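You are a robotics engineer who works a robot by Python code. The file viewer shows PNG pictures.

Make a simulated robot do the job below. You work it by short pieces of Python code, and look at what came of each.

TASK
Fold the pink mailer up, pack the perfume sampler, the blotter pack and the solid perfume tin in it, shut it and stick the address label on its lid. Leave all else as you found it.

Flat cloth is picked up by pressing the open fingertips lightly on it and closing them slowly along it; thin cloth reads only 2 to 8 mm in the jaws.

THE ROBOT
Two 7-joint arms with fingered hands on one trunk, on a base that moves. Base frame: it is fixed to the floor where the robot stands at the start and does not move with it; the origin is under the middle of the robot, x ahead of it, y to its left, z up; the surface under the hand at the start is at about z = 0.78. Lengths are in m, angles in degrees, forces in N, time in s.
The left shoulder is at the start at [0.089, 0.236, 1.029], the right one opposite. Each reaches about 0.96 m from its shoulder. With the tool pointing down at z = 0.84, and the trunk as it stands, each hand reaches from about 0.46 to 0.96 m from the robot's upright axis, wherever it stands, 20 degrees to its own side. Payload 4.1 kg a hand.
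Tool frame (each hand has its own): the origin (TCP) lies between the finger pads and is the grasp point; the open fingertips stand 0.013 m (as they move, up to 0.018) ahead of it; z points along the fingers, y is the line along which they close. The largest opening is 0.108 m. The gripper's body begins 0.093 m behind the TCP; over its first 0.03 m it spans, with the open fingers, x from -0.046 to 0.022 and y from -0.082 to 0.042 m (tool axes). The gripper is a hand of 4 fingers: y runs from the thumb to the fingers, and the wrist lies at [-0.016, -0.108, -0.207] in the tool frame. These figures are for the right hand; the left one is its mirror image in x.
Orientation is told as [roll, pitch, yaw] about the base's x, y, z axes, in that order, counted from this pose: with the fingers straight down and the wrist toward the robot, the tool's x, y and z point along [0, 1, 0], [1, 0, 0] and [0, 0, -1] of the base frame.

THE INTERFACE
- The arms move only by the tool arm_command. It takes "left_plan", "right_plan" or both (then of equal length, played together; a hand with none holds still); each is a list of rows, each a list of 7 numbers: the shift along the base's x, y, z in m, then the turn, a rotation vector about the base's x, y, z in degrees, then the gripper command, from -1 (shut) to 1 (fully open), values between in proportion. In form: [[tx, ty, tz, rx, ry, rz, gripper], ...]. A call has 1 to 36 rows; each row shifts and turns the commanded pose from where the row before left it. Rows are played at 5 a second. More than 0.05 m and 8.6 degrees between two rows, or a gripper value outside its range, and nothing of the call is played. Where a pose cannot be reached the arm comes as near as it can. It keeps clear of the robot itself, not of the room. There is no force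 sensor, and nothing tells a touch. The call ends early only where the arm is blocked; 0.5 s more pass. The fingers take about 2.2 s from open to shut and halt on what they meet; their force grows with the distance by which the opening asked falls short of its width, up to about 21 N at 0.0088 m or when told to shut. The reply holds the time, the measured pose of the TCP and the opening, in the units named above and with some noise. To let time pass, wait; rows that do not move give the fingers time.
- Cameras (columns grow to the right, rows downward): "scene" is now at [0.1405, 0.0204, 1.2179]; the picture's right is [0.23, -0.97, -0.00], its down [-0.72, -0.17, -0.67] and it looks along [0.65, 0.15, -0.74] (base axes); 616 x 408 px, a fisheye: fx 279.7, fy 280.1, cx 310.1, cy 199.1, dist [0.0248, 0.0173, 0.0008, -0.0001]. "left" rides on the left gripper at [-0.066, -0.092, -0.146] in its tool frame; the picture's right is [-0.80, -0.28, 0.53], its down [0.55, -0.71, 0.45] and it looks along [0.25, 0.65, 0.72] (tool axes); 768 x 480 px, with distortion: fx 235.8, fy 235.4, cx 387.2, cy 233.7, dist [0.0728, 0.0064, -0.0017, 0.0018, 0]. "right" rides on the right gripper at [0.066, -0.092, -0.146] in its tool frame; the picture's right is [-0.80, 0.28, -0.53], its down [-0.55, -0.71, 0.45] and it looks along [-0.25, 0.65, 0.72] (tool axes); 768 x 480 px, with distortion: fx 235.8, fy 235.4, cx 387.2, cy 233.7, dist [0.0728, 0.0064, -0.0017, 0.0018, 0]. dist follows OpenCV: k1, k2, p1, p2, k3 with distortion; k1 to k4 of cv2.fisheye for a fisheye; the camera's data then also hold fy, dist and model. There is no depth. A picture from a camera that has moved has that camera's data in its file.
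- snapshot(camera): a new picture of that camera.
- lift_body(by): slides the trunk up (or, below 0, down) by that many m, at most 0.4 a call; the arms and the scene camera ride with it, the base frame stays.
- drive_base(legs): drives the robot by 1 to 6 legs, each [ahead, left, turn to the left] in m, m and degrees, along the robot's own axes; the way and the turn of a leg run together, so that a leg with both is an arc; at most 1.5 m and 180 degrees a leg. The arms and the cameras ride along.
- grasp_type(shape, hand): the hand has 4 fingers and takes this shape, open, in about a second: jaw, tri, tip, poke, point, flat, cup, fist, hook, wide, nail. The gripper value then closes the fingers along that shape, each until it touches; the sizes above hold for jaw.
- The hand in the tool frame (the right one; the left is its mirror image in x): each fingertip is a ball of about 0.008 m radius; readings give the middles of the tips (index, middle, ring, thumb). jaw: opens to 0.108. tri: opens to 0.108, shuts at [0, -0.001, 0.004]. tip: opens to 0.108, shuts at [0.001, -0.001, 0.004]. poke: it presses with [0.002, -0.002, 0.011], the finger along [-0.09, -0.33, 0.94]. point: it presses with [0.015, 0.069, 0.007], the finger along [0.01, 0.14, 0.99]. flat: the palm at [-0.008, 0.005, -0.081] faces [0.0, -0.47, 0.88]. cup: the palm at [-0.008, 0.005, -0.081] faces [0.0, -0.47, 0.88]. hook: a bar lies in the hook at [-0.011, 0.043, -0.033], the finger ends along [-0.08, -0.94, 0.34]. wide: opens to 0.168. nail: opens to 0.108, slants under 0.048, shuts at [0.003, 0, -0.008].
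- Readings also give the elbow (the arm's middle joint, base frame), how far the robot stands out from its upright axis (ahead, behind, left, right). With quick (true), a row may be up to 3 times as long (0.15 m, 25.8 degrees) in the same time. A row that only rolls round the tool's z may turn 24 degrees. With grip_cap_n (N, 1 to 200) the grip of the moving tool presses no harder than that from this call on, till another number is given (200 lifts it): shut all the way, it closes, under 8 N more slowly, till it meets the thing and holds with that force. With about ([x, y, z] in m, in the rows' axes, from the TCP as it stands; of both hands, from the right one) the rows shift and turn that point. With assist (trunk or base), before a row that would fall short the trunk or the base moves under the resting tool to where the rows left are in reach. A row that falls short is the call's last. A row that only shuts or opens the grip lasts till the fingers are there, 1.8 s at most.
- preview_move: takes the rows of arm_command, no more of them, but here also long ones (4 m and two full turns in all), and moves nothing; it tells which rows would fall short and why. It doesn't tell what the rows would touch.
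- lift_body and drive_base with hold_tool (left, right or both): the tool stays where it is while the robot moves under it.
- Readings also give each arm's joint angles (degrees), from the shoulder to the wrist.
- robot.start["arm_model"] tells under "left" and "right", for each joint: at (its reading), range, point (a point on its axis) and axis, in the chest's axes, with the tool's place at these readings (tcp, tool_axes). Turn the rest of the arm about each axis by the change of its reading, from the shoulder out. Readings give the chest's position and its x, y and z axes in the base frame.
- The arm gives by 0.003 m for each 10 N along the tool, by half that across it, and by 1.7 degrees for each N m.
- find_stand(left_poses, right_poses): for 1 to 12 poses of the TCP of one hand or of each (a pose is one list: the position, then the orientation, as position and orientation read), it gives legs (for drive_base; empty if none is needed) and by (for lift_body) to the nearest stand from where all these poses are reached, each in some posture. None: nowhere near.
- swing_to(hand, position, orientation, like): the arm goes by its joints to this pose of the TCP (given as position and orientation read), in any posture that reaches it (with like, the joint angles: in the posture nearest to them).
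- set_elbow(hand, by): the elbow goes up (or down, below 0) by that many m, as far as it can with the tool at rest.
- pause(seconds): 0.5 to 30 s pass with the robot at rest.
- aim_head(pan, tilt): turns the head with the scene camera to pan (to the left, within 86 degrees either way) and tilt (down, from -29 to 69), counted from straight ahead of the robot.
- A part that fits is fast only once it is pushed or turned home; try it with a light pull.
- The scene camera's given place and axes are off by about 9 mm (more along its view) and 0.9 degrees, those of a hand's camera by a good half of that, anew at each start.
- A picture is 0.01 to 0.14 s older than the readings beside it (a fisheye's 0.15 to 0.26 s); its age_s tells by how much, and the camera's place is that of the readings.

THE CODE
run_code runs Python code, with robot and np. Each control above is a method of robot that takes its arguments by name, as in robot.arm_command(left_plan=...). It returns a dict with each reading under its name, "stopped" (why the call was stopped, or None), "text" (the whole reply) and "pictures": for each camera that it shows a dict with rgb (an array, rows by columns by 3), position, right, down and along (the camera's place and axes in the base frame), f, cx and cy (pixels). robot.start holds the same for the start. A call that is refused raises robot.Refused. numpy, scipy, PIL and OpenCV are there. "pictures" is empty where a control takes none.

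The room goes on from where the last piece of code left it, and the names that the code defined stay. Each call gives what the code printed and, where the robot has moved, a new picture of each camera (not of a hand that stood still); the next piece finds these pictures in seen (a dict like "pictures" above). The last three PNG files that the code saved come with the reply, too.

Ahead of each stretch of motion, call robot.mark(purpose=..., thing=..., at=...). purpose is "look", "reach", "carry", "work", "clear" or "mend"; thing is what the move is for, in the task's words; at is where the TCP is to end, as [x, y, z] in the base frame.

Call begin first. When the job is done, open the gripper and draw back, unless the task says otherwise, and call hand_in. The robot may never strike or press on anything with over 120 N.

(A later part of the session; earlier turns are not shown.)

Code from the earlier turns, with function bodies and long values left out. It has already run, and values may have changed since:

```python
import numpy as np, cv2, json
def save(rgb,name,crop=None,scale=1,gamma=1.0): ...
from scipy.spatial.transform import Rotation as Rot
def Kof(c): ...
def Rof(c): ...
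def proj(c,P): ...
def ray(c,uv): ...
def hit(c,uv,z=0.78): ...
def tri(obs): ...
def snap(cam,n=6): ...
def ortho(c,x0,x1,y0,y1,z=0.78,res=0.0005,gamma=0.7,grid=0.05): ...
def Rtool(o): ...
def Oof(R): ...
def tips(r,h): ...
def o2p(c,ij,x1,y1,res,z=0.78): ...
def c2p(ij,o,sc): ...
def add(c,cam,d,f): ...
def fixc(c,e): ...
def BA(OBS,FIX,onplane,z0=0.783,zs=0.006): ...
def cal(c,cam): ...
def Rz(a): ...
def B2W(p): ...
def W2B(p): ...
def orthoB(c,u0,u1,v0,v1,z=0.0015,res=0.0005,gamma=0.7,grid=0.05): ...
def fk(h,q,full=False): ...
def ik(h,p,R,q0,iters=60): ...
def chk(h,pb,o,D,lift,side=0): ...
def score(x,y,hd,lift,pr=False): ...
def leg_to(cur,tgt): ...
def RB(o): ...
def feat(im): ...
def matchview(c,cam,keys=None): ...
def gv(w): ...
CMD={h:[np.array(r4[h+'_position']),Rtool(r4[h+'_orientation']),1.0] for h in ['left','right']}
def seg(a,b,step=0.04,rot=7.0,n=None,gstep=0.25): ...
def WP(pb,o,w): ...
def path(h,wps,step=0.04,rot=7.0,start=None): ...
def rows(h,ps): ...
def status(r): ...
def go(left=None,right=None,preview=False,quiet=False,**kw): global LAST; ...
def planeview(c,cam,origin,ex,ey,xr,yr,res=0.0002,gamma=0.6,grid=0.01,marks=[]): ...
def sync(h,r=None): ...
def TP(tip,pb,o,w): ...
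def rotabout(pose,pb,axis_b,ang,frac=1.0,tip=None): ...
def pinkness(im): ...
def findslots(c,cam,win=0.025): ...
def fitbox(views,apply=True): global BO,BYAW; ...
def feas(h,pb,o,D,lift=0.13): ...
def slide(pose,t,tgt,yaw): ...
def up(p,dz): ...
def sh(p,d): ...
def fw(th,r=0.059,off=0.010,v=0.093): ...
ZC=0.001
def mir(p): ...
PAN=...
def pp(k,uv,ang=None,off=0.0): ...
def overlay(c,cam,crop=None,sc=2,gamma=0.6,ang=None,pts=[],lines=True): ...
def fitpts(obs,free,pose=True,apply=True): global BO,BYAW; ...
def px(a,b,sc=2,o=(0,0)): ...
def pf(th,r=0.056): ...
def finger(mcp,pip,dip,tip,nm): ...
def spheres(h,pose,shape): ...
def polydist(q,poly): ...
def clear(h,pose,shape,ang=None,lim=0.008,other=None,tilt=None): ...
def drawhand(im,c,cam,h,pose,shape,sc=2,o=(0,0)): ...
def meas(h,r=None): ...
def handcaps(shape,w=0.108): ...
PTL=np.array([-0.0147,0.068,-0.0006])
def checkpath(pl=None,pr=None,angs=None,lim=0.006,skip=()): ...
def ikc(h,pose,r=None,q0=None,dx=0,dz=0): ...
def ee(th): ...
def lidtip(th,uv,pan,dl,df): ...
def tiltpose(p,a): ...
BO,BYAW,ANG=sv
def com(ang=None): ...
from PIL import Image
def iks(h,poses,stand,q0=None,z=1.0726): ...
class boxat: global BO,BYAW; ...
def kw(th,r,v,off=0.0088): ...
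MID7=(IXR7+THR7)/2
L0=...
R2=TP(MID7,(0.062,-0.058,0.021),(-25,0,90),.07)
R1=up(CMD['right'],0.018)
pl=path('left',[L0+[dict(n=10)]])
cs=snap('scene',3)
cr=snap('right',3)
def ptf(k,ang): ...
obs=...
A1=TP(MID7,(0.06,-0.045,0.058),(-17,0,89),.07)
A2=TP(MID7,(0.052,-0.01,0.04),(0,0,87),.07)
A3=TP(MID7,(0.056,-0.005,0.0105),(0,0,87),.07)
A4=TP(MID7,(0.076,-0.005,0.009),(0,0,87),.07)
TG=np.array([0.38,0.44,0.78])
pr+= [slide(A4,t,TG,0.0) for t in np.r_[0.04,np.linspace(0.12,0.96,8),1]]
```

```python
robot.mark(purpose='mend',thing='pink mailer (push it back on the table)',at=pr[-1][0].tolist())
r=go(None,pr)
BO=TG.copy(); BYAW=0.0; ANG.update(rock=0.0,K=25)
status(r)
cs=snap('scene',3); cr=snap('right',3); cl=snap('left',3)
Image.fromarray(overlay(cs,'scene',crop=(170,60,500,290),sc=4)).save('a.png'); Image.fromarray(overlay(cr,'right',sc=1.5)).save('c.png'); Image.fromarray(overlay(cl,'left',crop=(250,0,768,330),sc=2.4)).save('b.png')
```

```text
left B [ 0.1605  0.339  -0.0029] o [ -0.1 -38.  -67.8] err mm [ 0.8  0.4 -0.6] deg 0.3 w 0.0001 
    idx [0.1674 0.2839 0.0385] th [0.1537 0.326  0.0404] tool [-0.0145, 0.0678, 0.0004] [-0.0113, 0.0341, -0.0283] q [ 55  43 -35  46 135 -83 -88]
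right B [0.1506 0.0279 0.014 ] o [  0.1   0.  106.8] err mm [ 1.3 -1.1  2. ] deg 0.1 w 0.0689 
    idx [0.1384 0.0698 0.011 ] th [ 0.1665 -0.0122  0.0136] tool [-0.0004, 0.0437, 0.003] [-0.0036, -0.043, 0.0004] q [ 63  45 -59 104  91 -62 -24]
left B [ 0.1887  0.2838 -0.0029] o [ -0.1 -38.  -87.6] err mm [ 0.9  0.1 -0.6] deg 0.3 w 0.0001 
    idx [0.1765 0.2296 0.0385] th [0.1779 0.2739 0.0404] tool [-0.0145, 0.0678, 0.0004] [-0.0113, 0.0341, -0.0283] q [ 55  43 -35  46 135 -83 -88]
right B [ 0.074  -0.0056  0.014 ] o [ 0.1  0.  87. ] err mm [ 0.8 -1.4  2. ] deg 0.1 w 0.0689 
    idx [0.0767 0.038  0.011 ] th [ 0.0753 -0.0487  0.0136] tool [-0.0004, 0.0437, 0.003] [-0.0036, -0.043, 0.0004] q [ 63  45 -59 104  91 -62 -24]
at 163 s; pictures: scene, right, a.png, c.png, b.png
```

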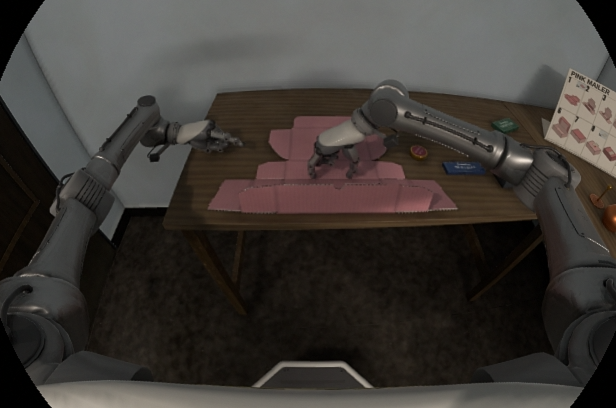

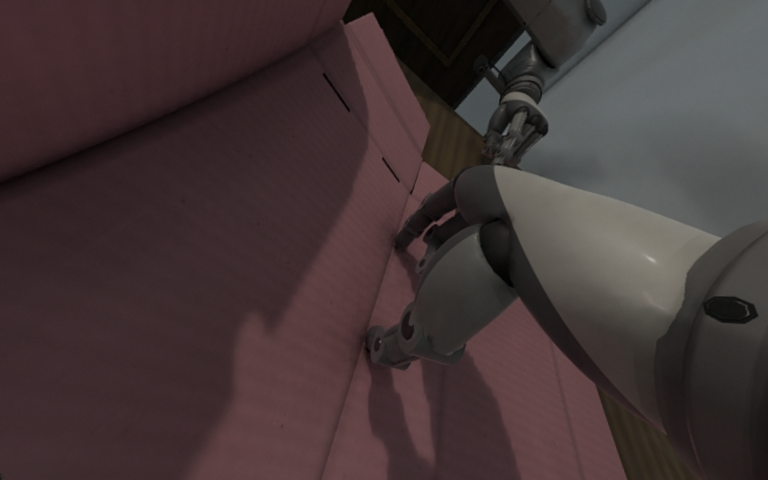

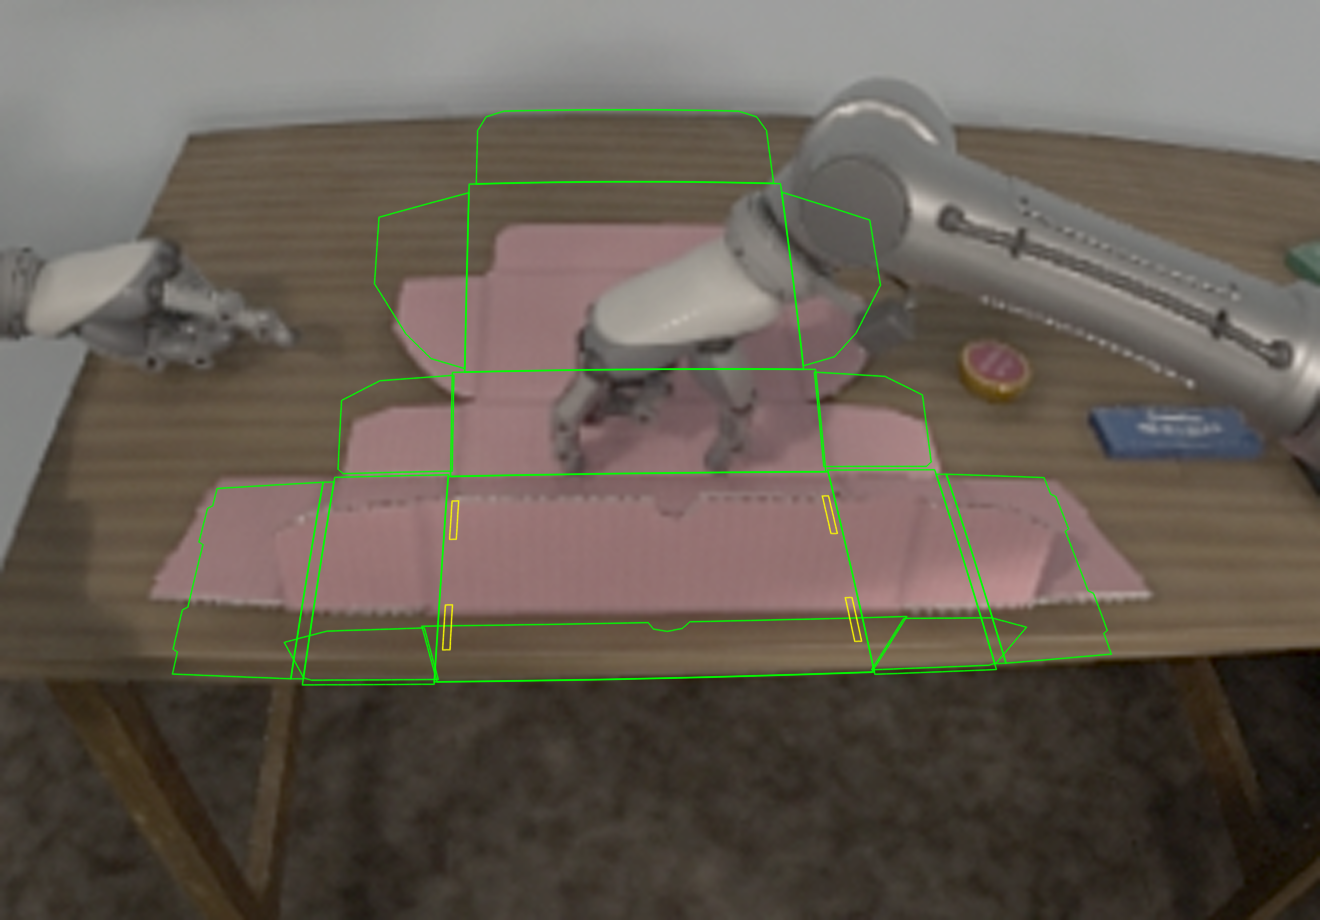

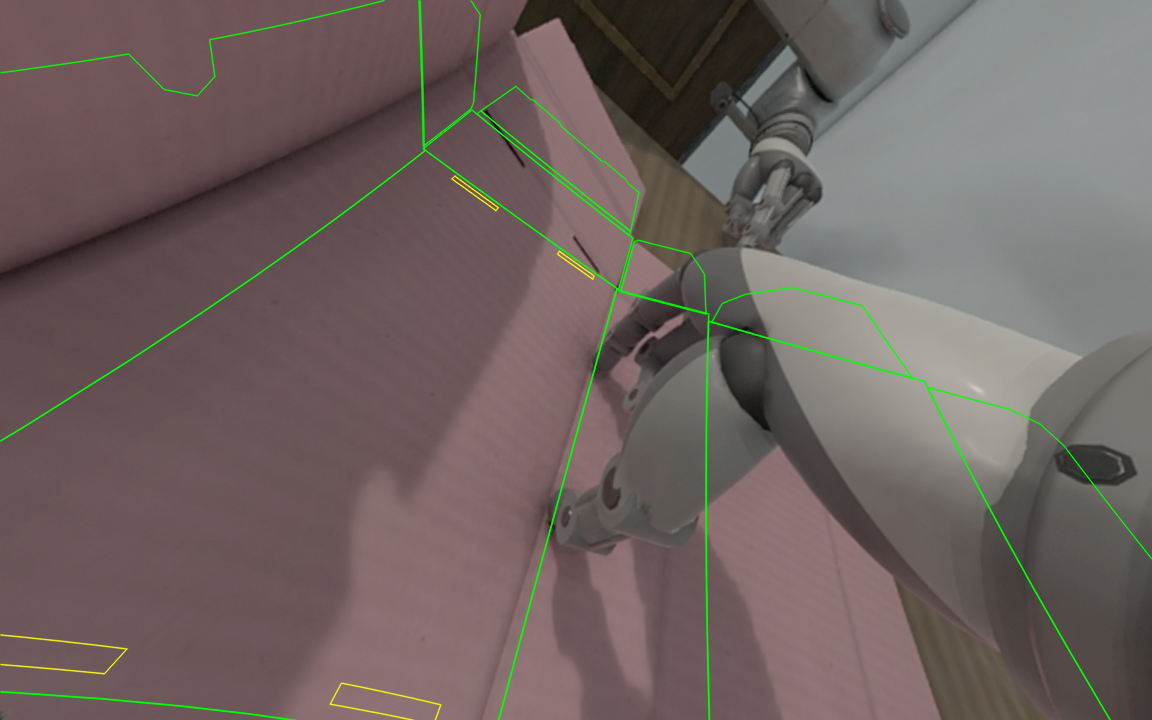

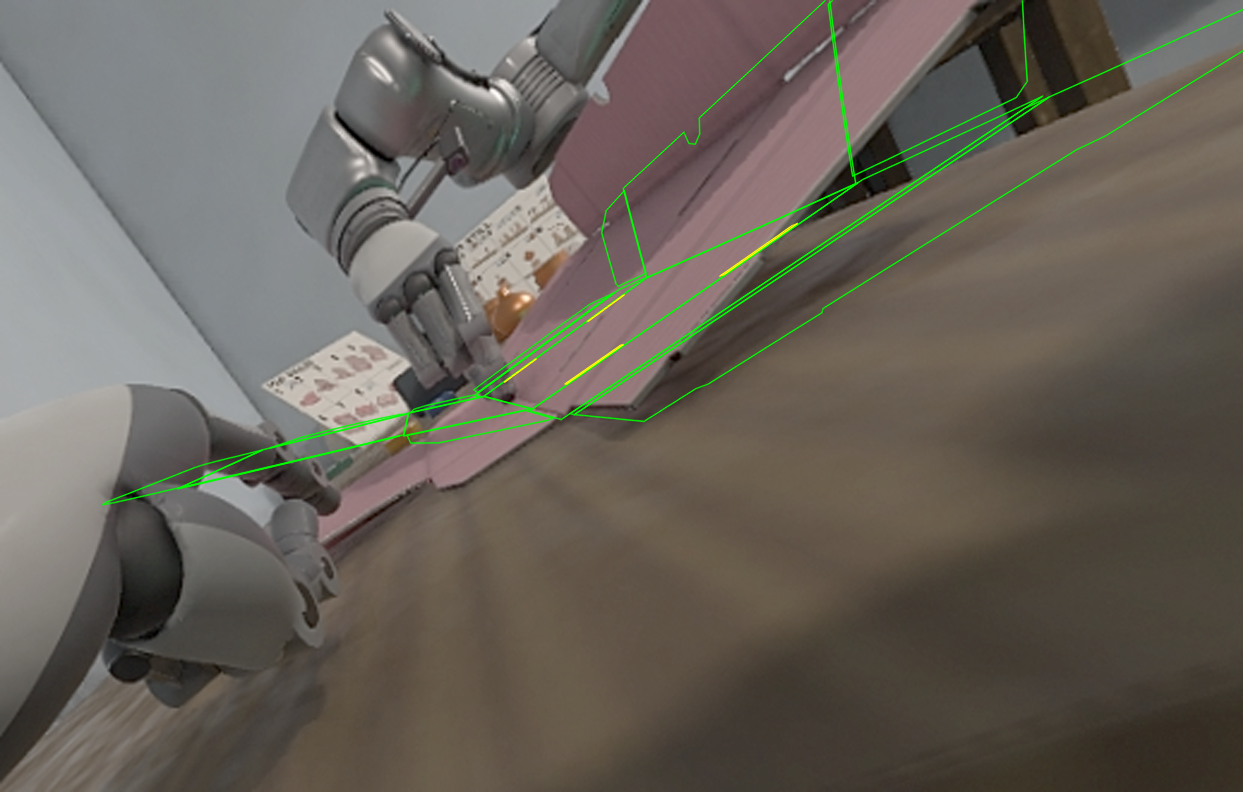

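```python
P4=lambda a,b:px(a,b,4,(170,60))
ANG.update(rock=22.0)
obs=[(cs,'scene','iL',(-0.071,0.2675),P4(150,599)),(cs,'scene','iR',(-0.071,-0.2675),P4(1152,596)),(cs,'scene','iL',(0.071,0.2675),P4(220,479)),(cs,'scene','iR',(0.071,-0.2675),P4(1058,480)),(cs,'scene','F',(-0.137,0),P4(674,516)),(cs,'scene','fL',(0.267,0.1715),P4(402,280)),(cs,'scene','T',(0.2965,0.105),P4(494,270))]
fitpts(obs,['rock','K','F'])
print(BO,BYAW)
Image.fromarray(overlay(cs,'scene',crop=(170,60,500,290),sc=4)).save('a.png'); Image.fromarray(overlay(cr,'right',sc=1.5)).save('c.png'); Image.fromarray(overlay(cl,'left',crop=(250,0,768,330),sc=2.4)).save('b.png')
```

```text
shift mm [-3.6 -3. ] turn -1.1 {'rock': np.float64(21.0), 'K': np.float64(23.6), 'F': np.float64(73.5)} res [ 0.6 -0.3 -1.2 -0.2  0.9  1.  -1.   1.   0.2 -0.   0.3  1.2  0.1 -1. ]
[0.3764 0.437  0.78  ] -1.143160057827422
at 163 s; pictures: a.png, c.png, b.png
```

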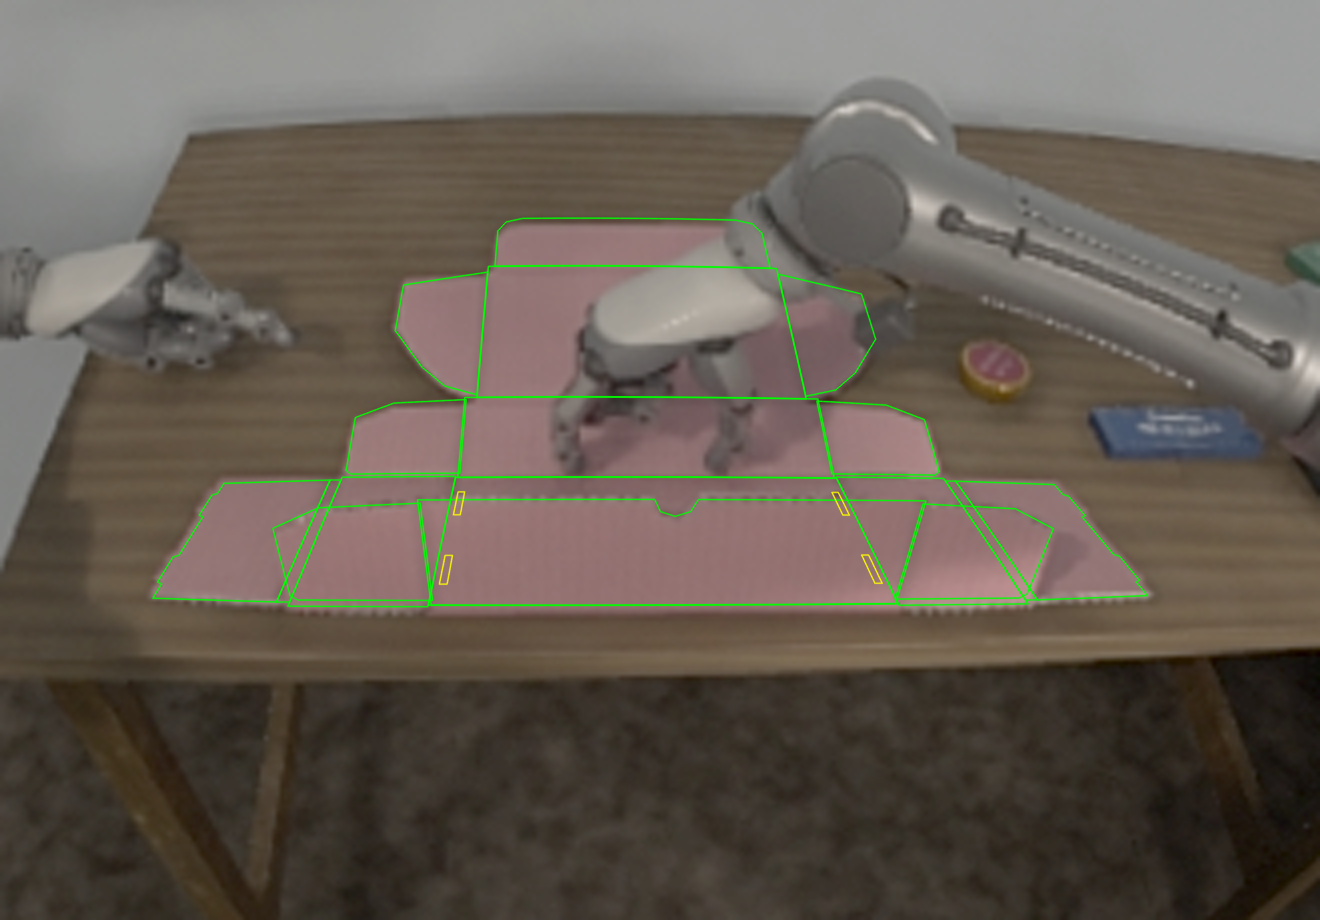

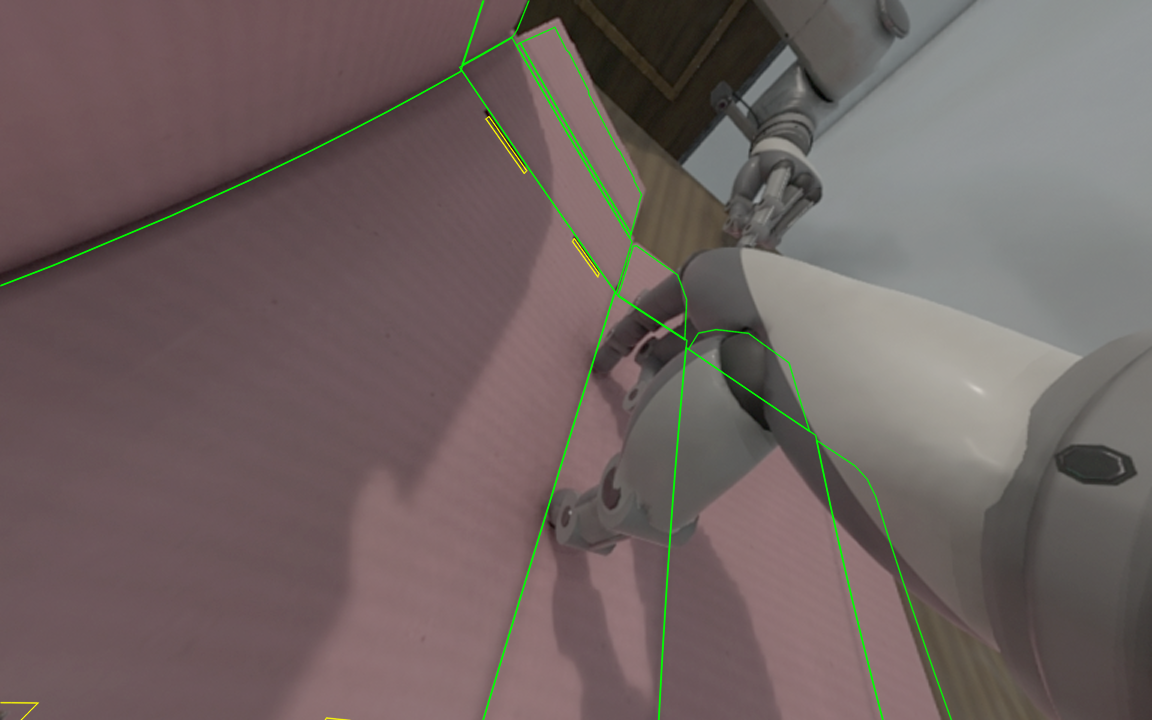

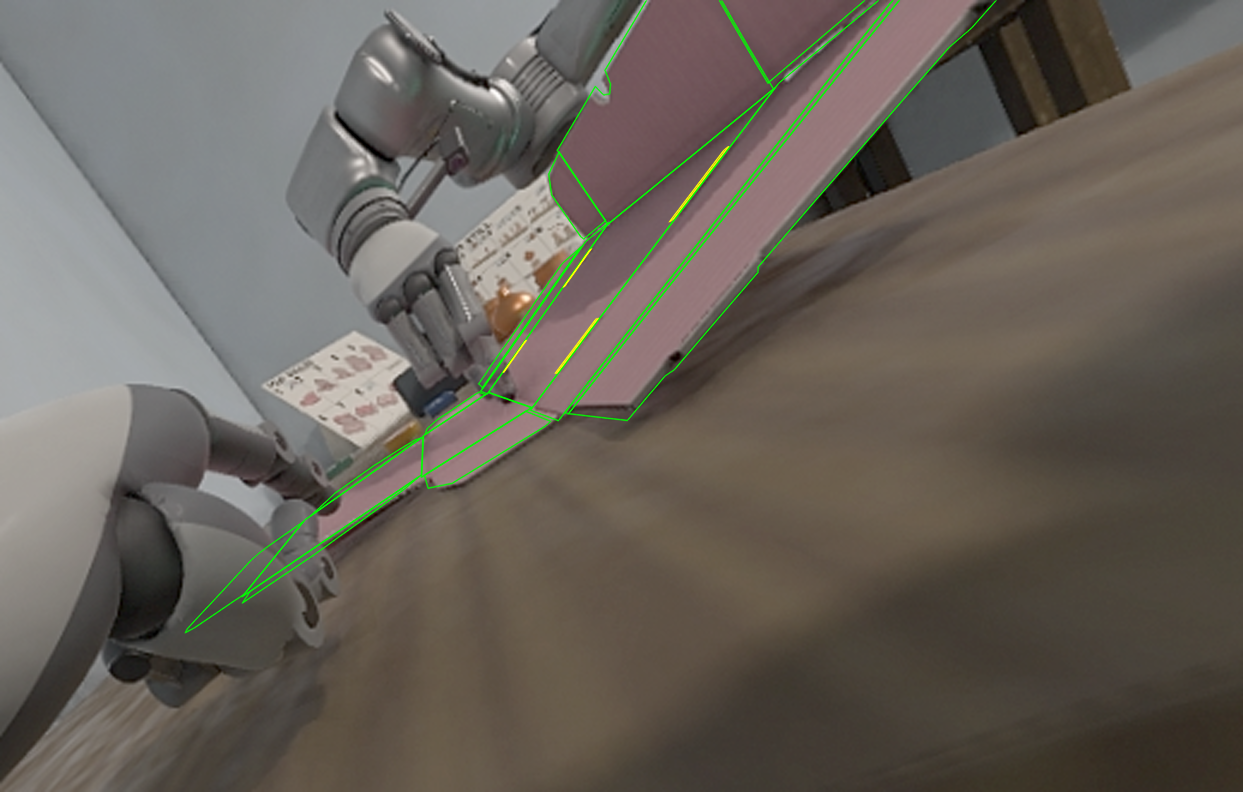

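```python
ANG.update(F=75.0,K=24.0)
H1=TP(MID7,(0.05,0.015,0.042),(0,0,88),.07)
H2=TP(MID7,(-0.004,0.06,0.05),(-3,0,88),.07)
H3=TP(MID7,(-0.012,0.062,0.02),(-20,-1,88),.07)
H4=TP(MID7,(-0.012,0.062,0.015),(-35,-1,88),.07)
H5=TP(MID7,(-0.012,0.062,0.005),(-35,-1,88),.07)
pr=path('right',[H1+[dict(n=2)],H2+[dict(n=2)],H3+[dict(n=4)],H4+[dict(n=3)],H5+[dict(n=2)]])
checkpath(None,pr,[dict(rock=21)]*4+[dict(rock=x) for x in (18,13,9,5,4,3,2,0,0)],lim=0.004)
an0=dict(ANG); an0['rock']=0
def LP(th,r,v,o,off=0.0088): return TP(PTL,kw(th,r,v,off),o,.108)
keys=[(24,.105,.185,(0,-38,-90),0.016),(24,.105,.145,(0,-40,-92),0.016),(35,.105,.135,(0,-40,-95),.0088),(50,.10,.125,(0,-40,-98),.0088),(65,.095,.112,(-4,-38,-102),.0088),(78,.075,.102,(-8,-35,-105),.0088),(90,.06,.098,(-8,-30,-105),.0088),(105,.06,.098,(-8,-25,-102),.0088),(120,.06,.098,(-8,-20,-98),.0088)]
PLk=[LP(*k) for k in keys]
for k,p,o in zip(keys,PLk,iks('left',PLk,(-0.16,0.494,-1.2))):
    an=dict(an0); an['K']=k[0]
    print(k,o[:3],clear('left',p,'point',an,0.008,other=('right',H5,'nail')),clear('right',H5,'nail',an,0.01).keys())
```

```text
4 L {} R {'base:i3': 4}
6 L {} R {'base:i3': 3, 'base:t2': 3}
7 L {} R {'base:i3': 1, 'base:t2': 1}
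8 L {} R {'base:i3': 1, 'base:t2': 1}
9 L {} R {'base:i3': 1, 'base:t2': 1}
10 L {} R {'base:i3': 1, 'base:t2': 1, 'F:palm': 3}
11 L {} R {'base:i3': -1, 'base:t2': -1, 'TABLE:i3': 1, 'TABLE:t2': 1}
12 L {} R {'base:i3': -6, 'base:t2': -6, 'TABLE:i3': -4, 'TABLE:t2': -4, 'base:i2': 3, 'F:palm': 4}
(24, 0.105, 0.185, (0, -38, -90), 0.016) (array([ 55,  32, -17,  41, 115, -90, -86]), np.float64(0.0), 25) {'TABLE:t0': 0, 'TABLE:t1': 4, 'TABLE:m2': 4, 'TABLE:m3': 5} dict_keys(['base:i3', 'base:t2', 'TABLE:i3', 'TABLE:t2', 'base:i2', 'F:palm', 'oL:i3', 'TABLE:i2', 'oL:i2', 'base:t1', 'TABLE:t1'])
(24, 0.105, 0.145, (0, -40, -92), 0.016) (array([ 56,  26, -12,  39, 109, -92, -86]), np.float64(0.0), 23) {'TABLE:t0': -4, 'fL:i2': -2, 'fL:i3': 0, 'TABLE:t1': 1, 'TABLE:m2': 2, 'TABLE:m3': 3, 'fL:i1': 6, 'TABLE:t2': 6, 'TABLE:r2': 6, 'TABLE:r3': 7} dict_keys(['base:i3', 'base:t2', 'TABLE:i3', 'TABLE:t2', 'base:i2', 'F:palm', 'oL:i3', 'TABLE:i2', 'oL:i2', 'base:t1', 'TABLE:t1'])
(35, 0.105, 0.135, (0, -40, -95), 0.0088) (array([ 55,  27, -12,  45, 110, -93, -82]), np.float64(0.0), 22) {'fL:i2': -9, 'fL:i3': -7, 'fL:i1': -1} dict_keys(['base:i3', 'base:t2', 'TABLE:i3', 'TABLE:t2', 'base:i2', 'F:palm', 'oL:i3', 'TABLE:i2', 'oL:i2', 'base:t1', 'TABLE:t1'])
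(50, 0.1, 0.125, (0, -40, -98), 0.0088) (array([ 54,  28, -14,  53, 113, -92, -78]), np.float64(0.0), 22) {'fL:i2': -9, 'fL:i1': -8, 'fL:i3': -6} dict_keys(['base:i3', 'base:t2', 'TABLE:i3', 'TABLE:t2', 'base:i2', 'F:palm', 'oL:i3', 'TABLE:i2', 'oL:i2', 'base:t1', 'TABLE:t1'])
(65, 0.095, 0.112, (-4, -38, -102), 0.0088) (array([ 57,  29, -19,  52, 117, -96, -75]), np.float64(0.0), 18) {'fL:i1': -5, 'fL:i2': -4, 'fL:i3': -3, 'lid:i3': 0, 'lid:i2': 3} dict_keys(['base:i3', 'base:t2', 'TABLE:i3', 'TABLE:t2', 'base:i2', 'F:palm', 'oL:i3', 'TABLE:i2', 'oL:i2', 'base:t1', 'TABLE:t1'])
(78, 0.075, 0.102, (-8, -35, -105), 0.0088) (array([ 58,  29, -25,  53, 119, -98, -74]), np.float64(0.0), 16) {'lid:i2': -1, 'fL:i2': -1, 'lid:i3': 0, 'fL:i3': 0, 'K:i3': 1, 'fL:i1': 5} dict_keys(['base:i3', 'base:t2', 'TABLE:i3', 'TABLE:t2', 'base:i2', 'F:palm', 'oL:i3', 'TABLE:i2', 'oL:i2', 'base:t1', 'TABLE:t1'])
(90, 0.06, 0.098, (-8, -30, -105), 0.0088) (array([ 56,  32, -29,  62, 119, -94, -70]), np.float64(0.0), 21) {'K:i3': 0, 'K:i2': 2, 'lid:i2': 2, 'lid:i3': 3, 'fL:i2': 3, 'fL:i3': 4, 'eKL:i2': 7, 'eKL:i3': 8} dict_keys(['base:i3', 'base:t2', 'TABLE:i3', 'TABLE:t2', 'base:i2', 'F:palm', 'oL:i3', 'TABLE:i2', 'oL:i2', 'base:t1', 'TABLE:t1'])
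(105, 0.06, 0.098, (-8, -25, -102), 0.0088) (array([ 53,  37, -32,  75, 117, -87, -62]), np.float64(0.0), 27) {'K:i3': 0, 'lid:i3': 4, 'K:i2': 5, 'lid:i2': 5, 'fL:i2': 6, 'fL:i3': 7} dict_keys(['base:i3', 'base:t2', 'TABLE:i3', 'TABLE:t2', 'base:i2', 'F:palm', 'oL:i3', 'TABLE:i2', 'oL:i2', 'base:t1', 'TABLE:t1'])
(120, 0.06, 0.098, (-8, -20, -98), 0.0088) (array([ 51,  41, -34,  87, 114, -81, -53]), np.float64(0.0), 33) {'K:i3': 1, 'lid:i3': 5, 'K:i2': 7, 'lid:i2': 7} dict_keys(['base:i3', 'base:t2', 'TABLE:i3', 'TABLE:t2', 'base:i2', 'F:palm', 'oL:i3', 'TABLE:i2', 'oL:i2', 'base:t1', 'TABLE:t1'])
at 163 s; pictures: none, as the robot has not moved
```

```python
Lp=LP(24,.105,.185,(0,-36,-90),0.016)
pl=[CMD['left']]*7+path('left',[Lp+[dict(n=5)]])
robot.mark(purpose='reach',thing='pink mailer base and back wall',at=H5[0].tolist())
r=go(pl,pr)
ANG['rock']=0
cs=snap('scene',3); cr=snap('right',3); cl=snap('left',3)
def show(cs=None,cl=None,cr=None,cc=(170,40,500,290),lc=(200,0,768,380),rc=(100,0,768,480)):
    if cs: Image.fromarray(overlay(cs,'scene',crop=cc,sc=4)).save('a.png')
    if cl: Image.fromarray(overlay(cl,'left',crop=lc,sc=2)).save('b.png')
    if cr: Image.fromarray(overlay(cr,'right',crop=rc,sc=1.7)).save('c.png')
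show(cs,cl,cr)
```

```text
left B [ 0.1918  0.2404 -0.0133] o [  0.1 -36.  -89.9] err mm [-1.8  0.7 -1.9] deg 0.2 w 0.0001 
    idx [0.1774 0.1853 0.0262] th [0.1805 0.2294 0.0296] tool [-0.0145, 0.0678, 0.0004] [-0.0113, 0.0341, -0.0283] q [ 58  39 -38  44 132 -82 -88]
right B [-0.0152  0.0635  0.0116] o [-35.7  -1.1  88. ] err mm [0.8 0.7 5.8] deg 0.7 w 0.0701 
    idx [-0.0111  0.1058  0.0108] th [-0.0121  0.0207  0.0116] tool [-0.0012, 0.0424, 0.0029] [-0.0042, -0.0427, 0.002] q [ 50  41 -70 134  22 -63   4]
at 166 s; pictures: scene, right, left, a.png, b.png, c.png
```

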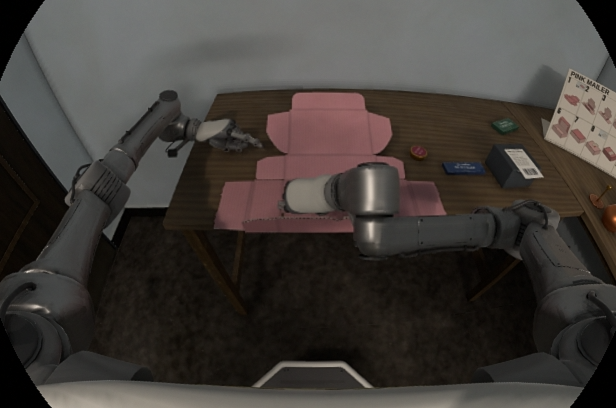

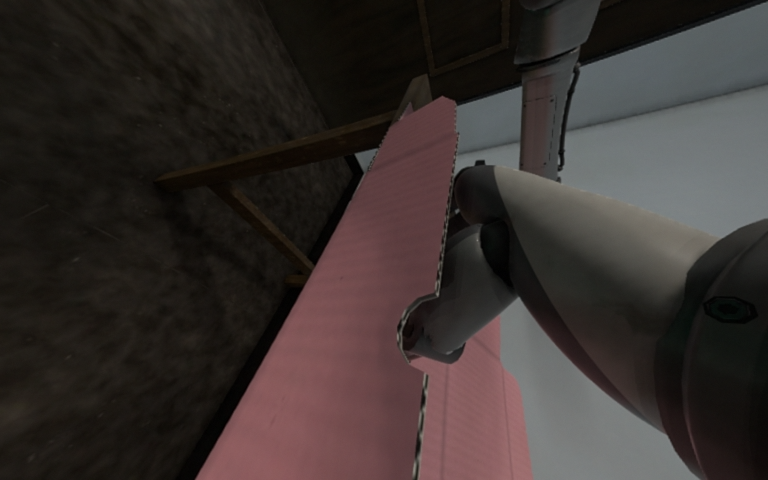

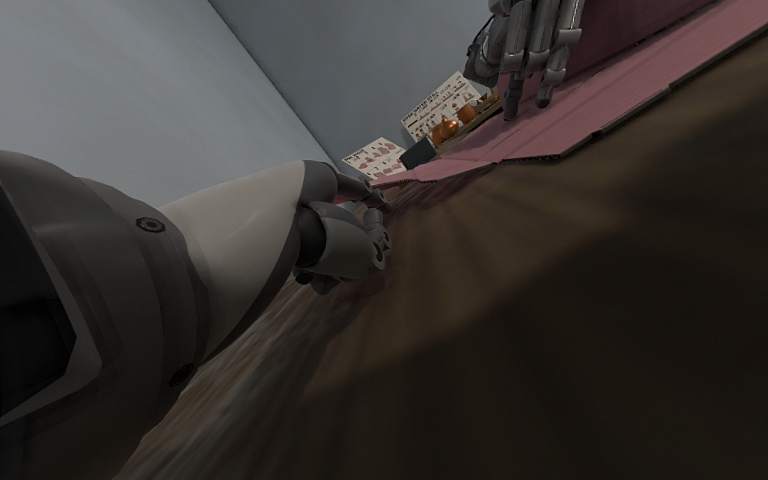

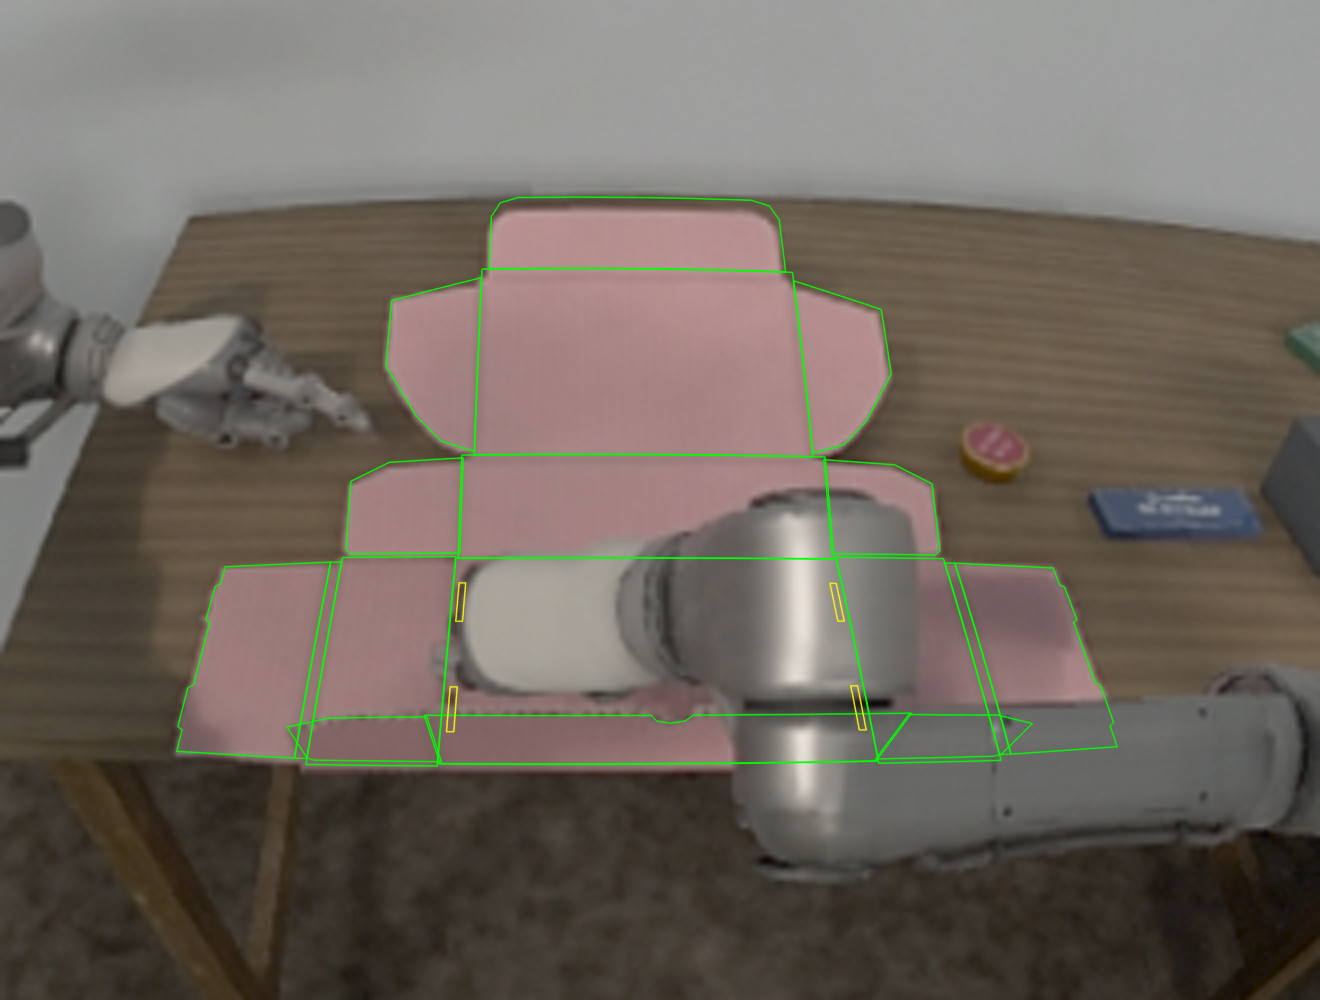

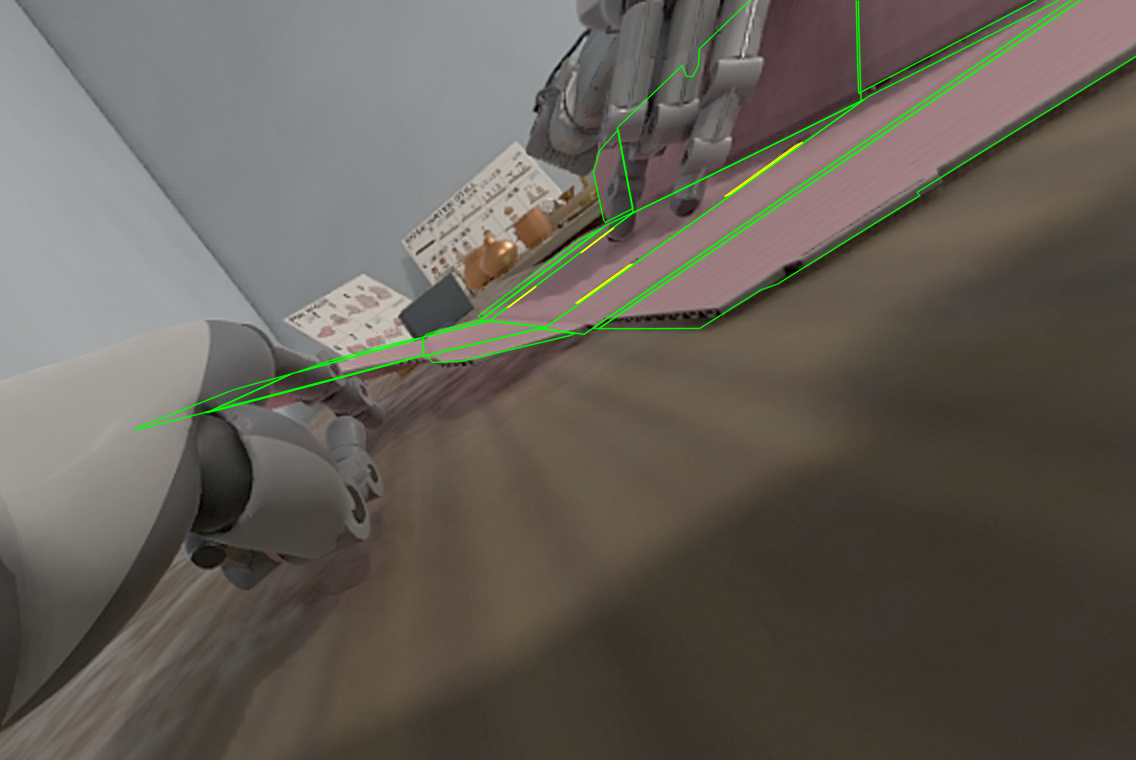

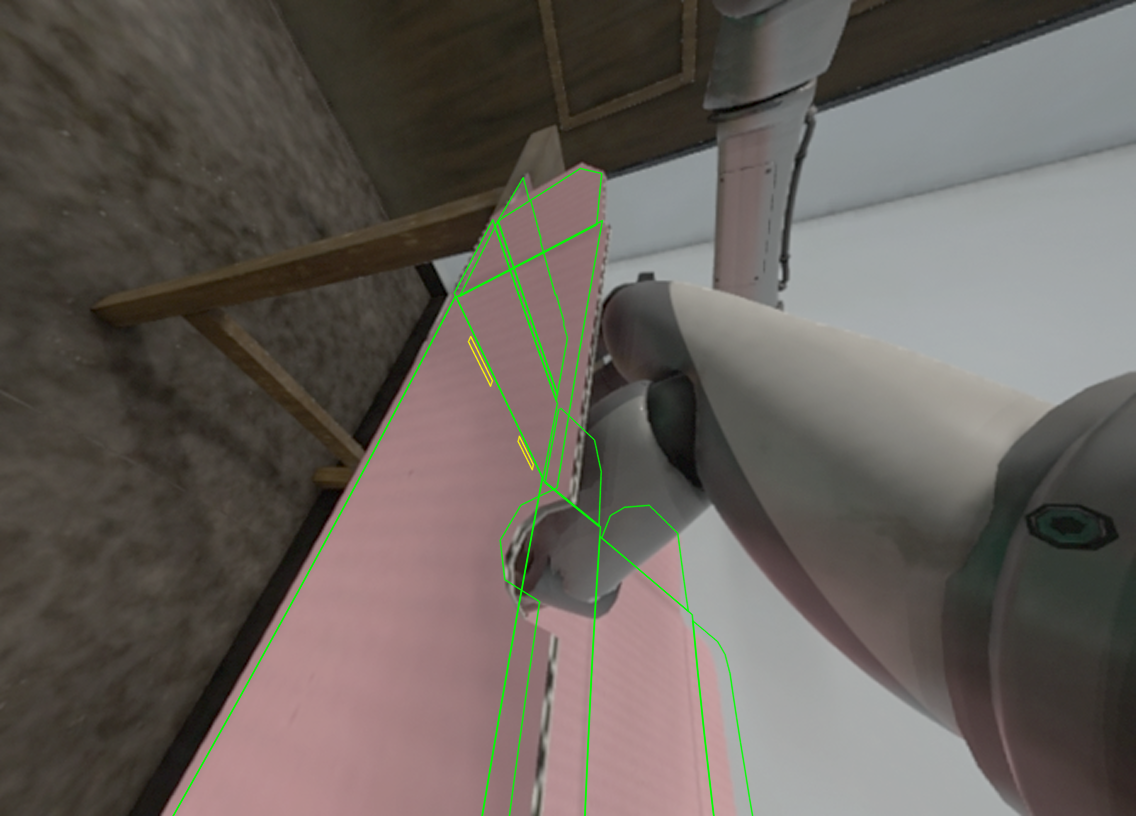

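```python
keys=[(24,.105,.15,(0,-36,-91),0.016,2),(30,.105,.142,(0,-39,-93),.014,1),(38,.105,.138,(0,-41,-95),.014,1),(52,.102,.132,(0,-41,-98),.014,2),(66,.095,.116,(-4,-39,-102),.012,3),(79,.08,.103,(-8,-35,-105),.0088,3)]
pl=path('left',[LP(*k[:5])+[dict(n=k[5])] for k in keys])
robot.mark(purpose='work',thing='pink mailer back wall (fold up)',at=pl[-1][0].tolist())
r=go(pl,[up(CMD['right'],-0.0015)])
ANG['K']=77
cs=snap('scene',3); cr=snap('right',3); cl=snap('left',3)
show(cs,cl,cr,cc=(170,0,500,290))
```

```text
left B [0.1286 0.1529 0.0374] o [  -8.1  -35.  -105. ] err mm [0.2 1.3 0.7] deg 0.1 w 0.1039 
    idx [0.1008 0.1038 0.0789] th [0.1189 0.1442 0.0812] tool [-0.0145, 0.0685, -0.0006] [-0.0113, 0.0341, -0.0283] q [ 63  35 -42  53 134 -91 -78]
right B [-0.0148  0.0631  0.0119] o [-35.7  -1.7  87.6] err mm [1.2 0.3 7.6] deg 1.1 w 0.07 
    idx [-0.012   0.106   0.0109] th [-0.012   0.0203  0.0115] tool [0.0005, 0.0429, 0.0025] [-0.0042, -0.0427, 0.002] q [ 49  40 -70 134  21 -64   4]
at 169 s; pictures: scene, left, a.png, b.png, c.png
```

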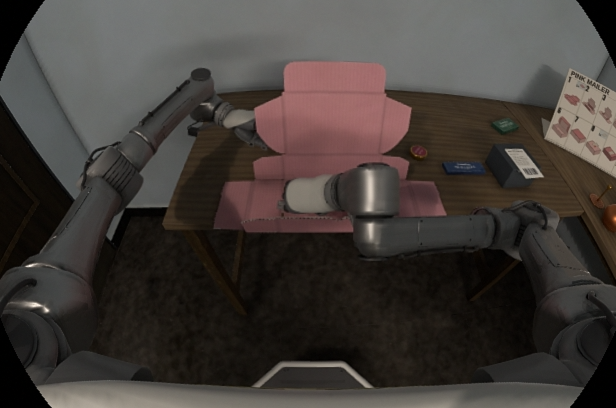

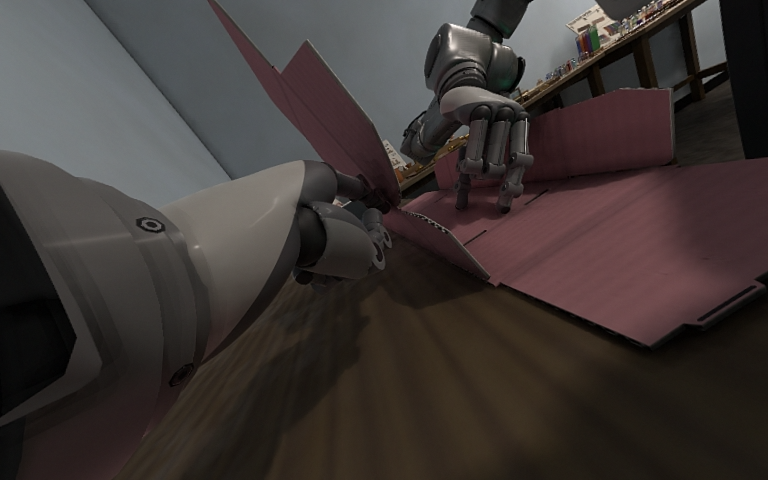

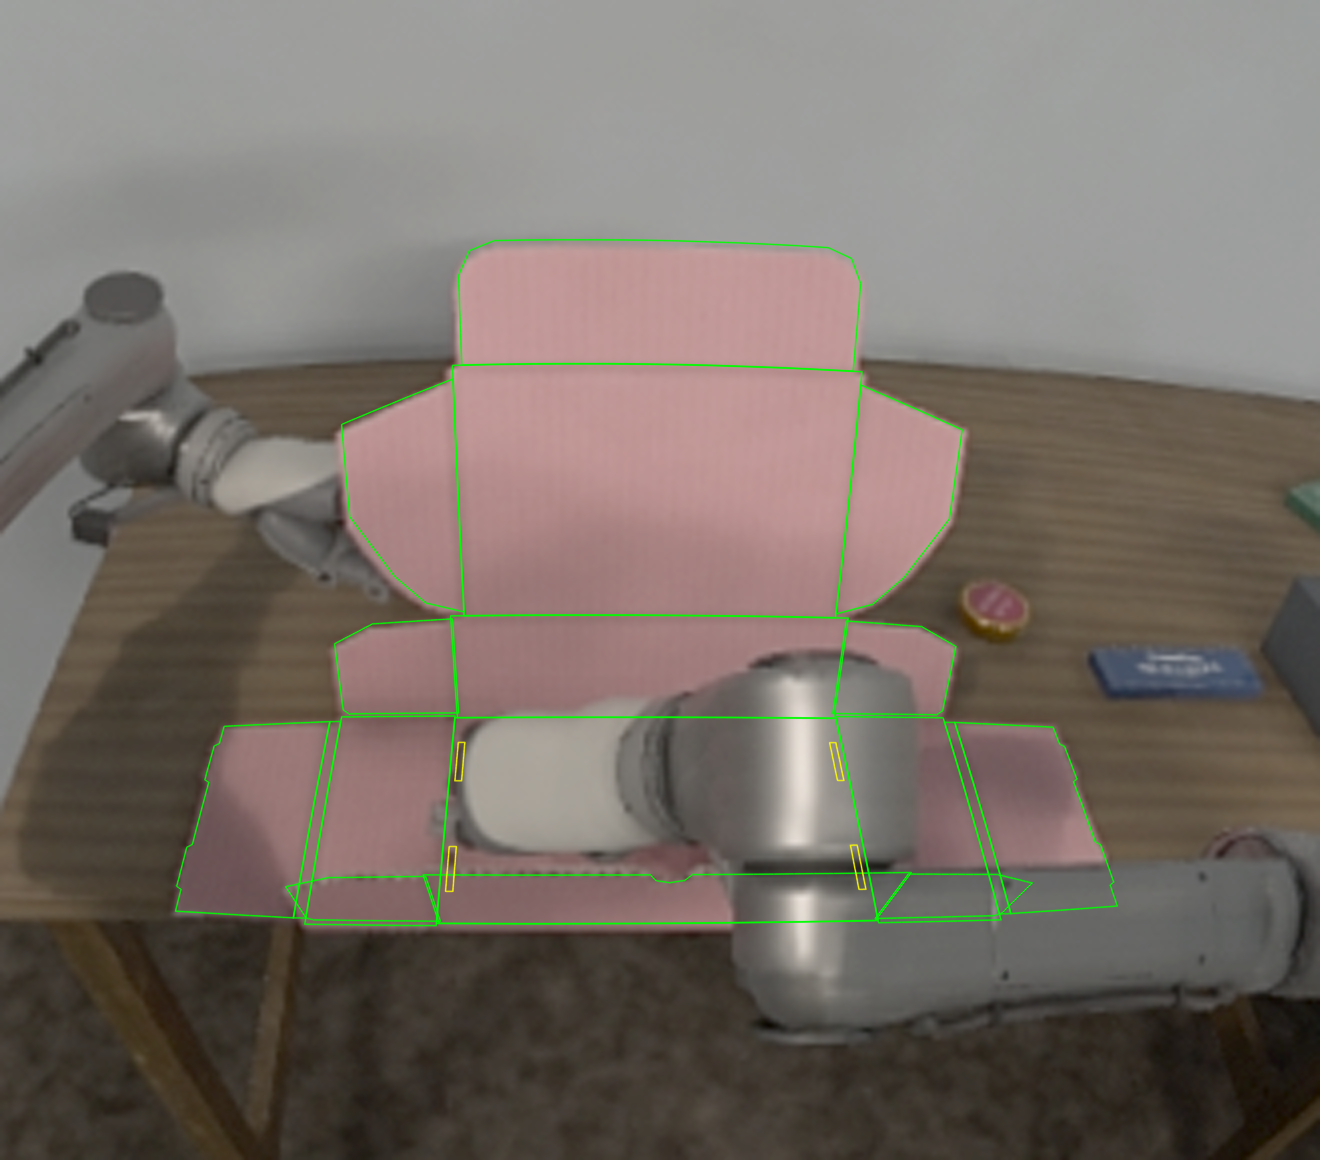

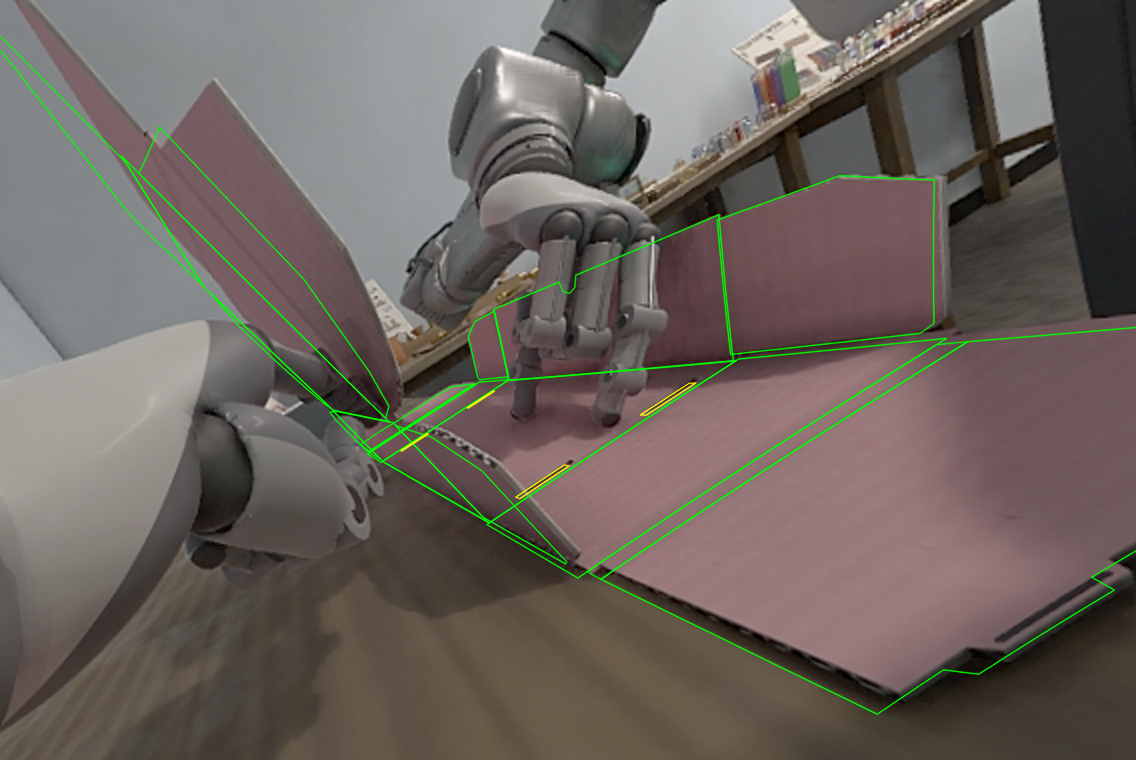

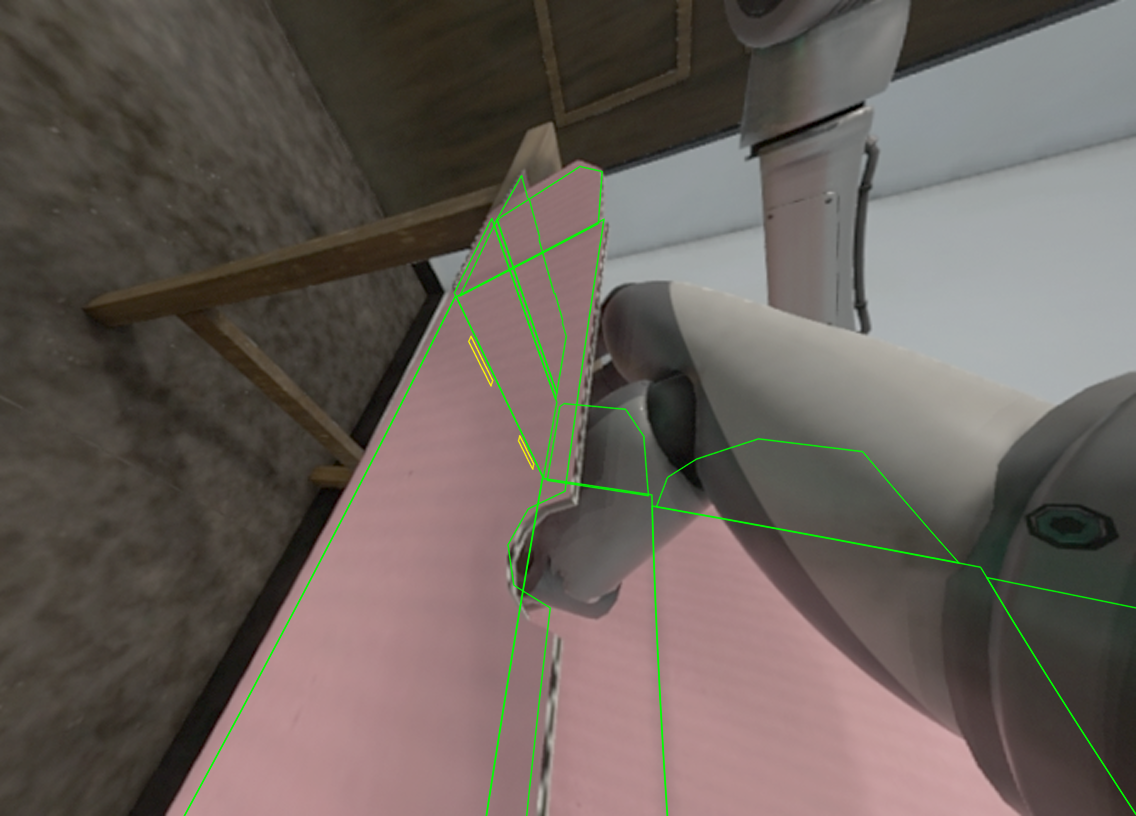

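```python
keys=[(90,.063,.098,(-8,-30,-105),.0088,2),(105,.061,.096,(-8,-25,-102),.0088,2),(119,.061,.095,(-8,-20,-98),.0088,3)]
pl=path('left',[LP(*k[:5])+[dict(n=k[5])] for k in keys])
robot.mark(purpose='work',thing='pink mailer back wall (fold up)',at=pl[-1][0].tolist())
r=go(pl,None)
ANG.update(K=117,fL=10,lid=0)
cs=snap('scene',3); cr=snap('right',3); cl=snap('left',3)
show(cs,cl,cr,cc=(170,0,500,290))
```

```text
left B [0.0754 0.1549 0.0375] o [ -8.2 -21.4 -98.3] err mm [-2.3 -0.5  4.6] deg 1.4 w 0.0 
    idx [0.0494 0.0922 0.0661] th [0.0653 0.1352 0.0775] tool [-0.0169, 0.0716, -0.0002] [-0.0113, 0.0341, -0.0283] q [ 59  49 -50  86 128 -71 -60]
right B [-0.0147  0.0633  0.0118] o [-35.8  -1.5  87.6] err mm [1.3 0.5 7.5] deg 1.0 w 0.0697 
    idx [-0.0119  0.1062  0.0106] th [-0.0119  0.0205  0.0115] tool [0.0005, 0.0429, 0.0025] [-0.0042, -0.0427, 0.002] q [ 49  40 -70 133  21 -63   4]
at 171 s; pictures: scene, left, a.png, b.png, c.png
```

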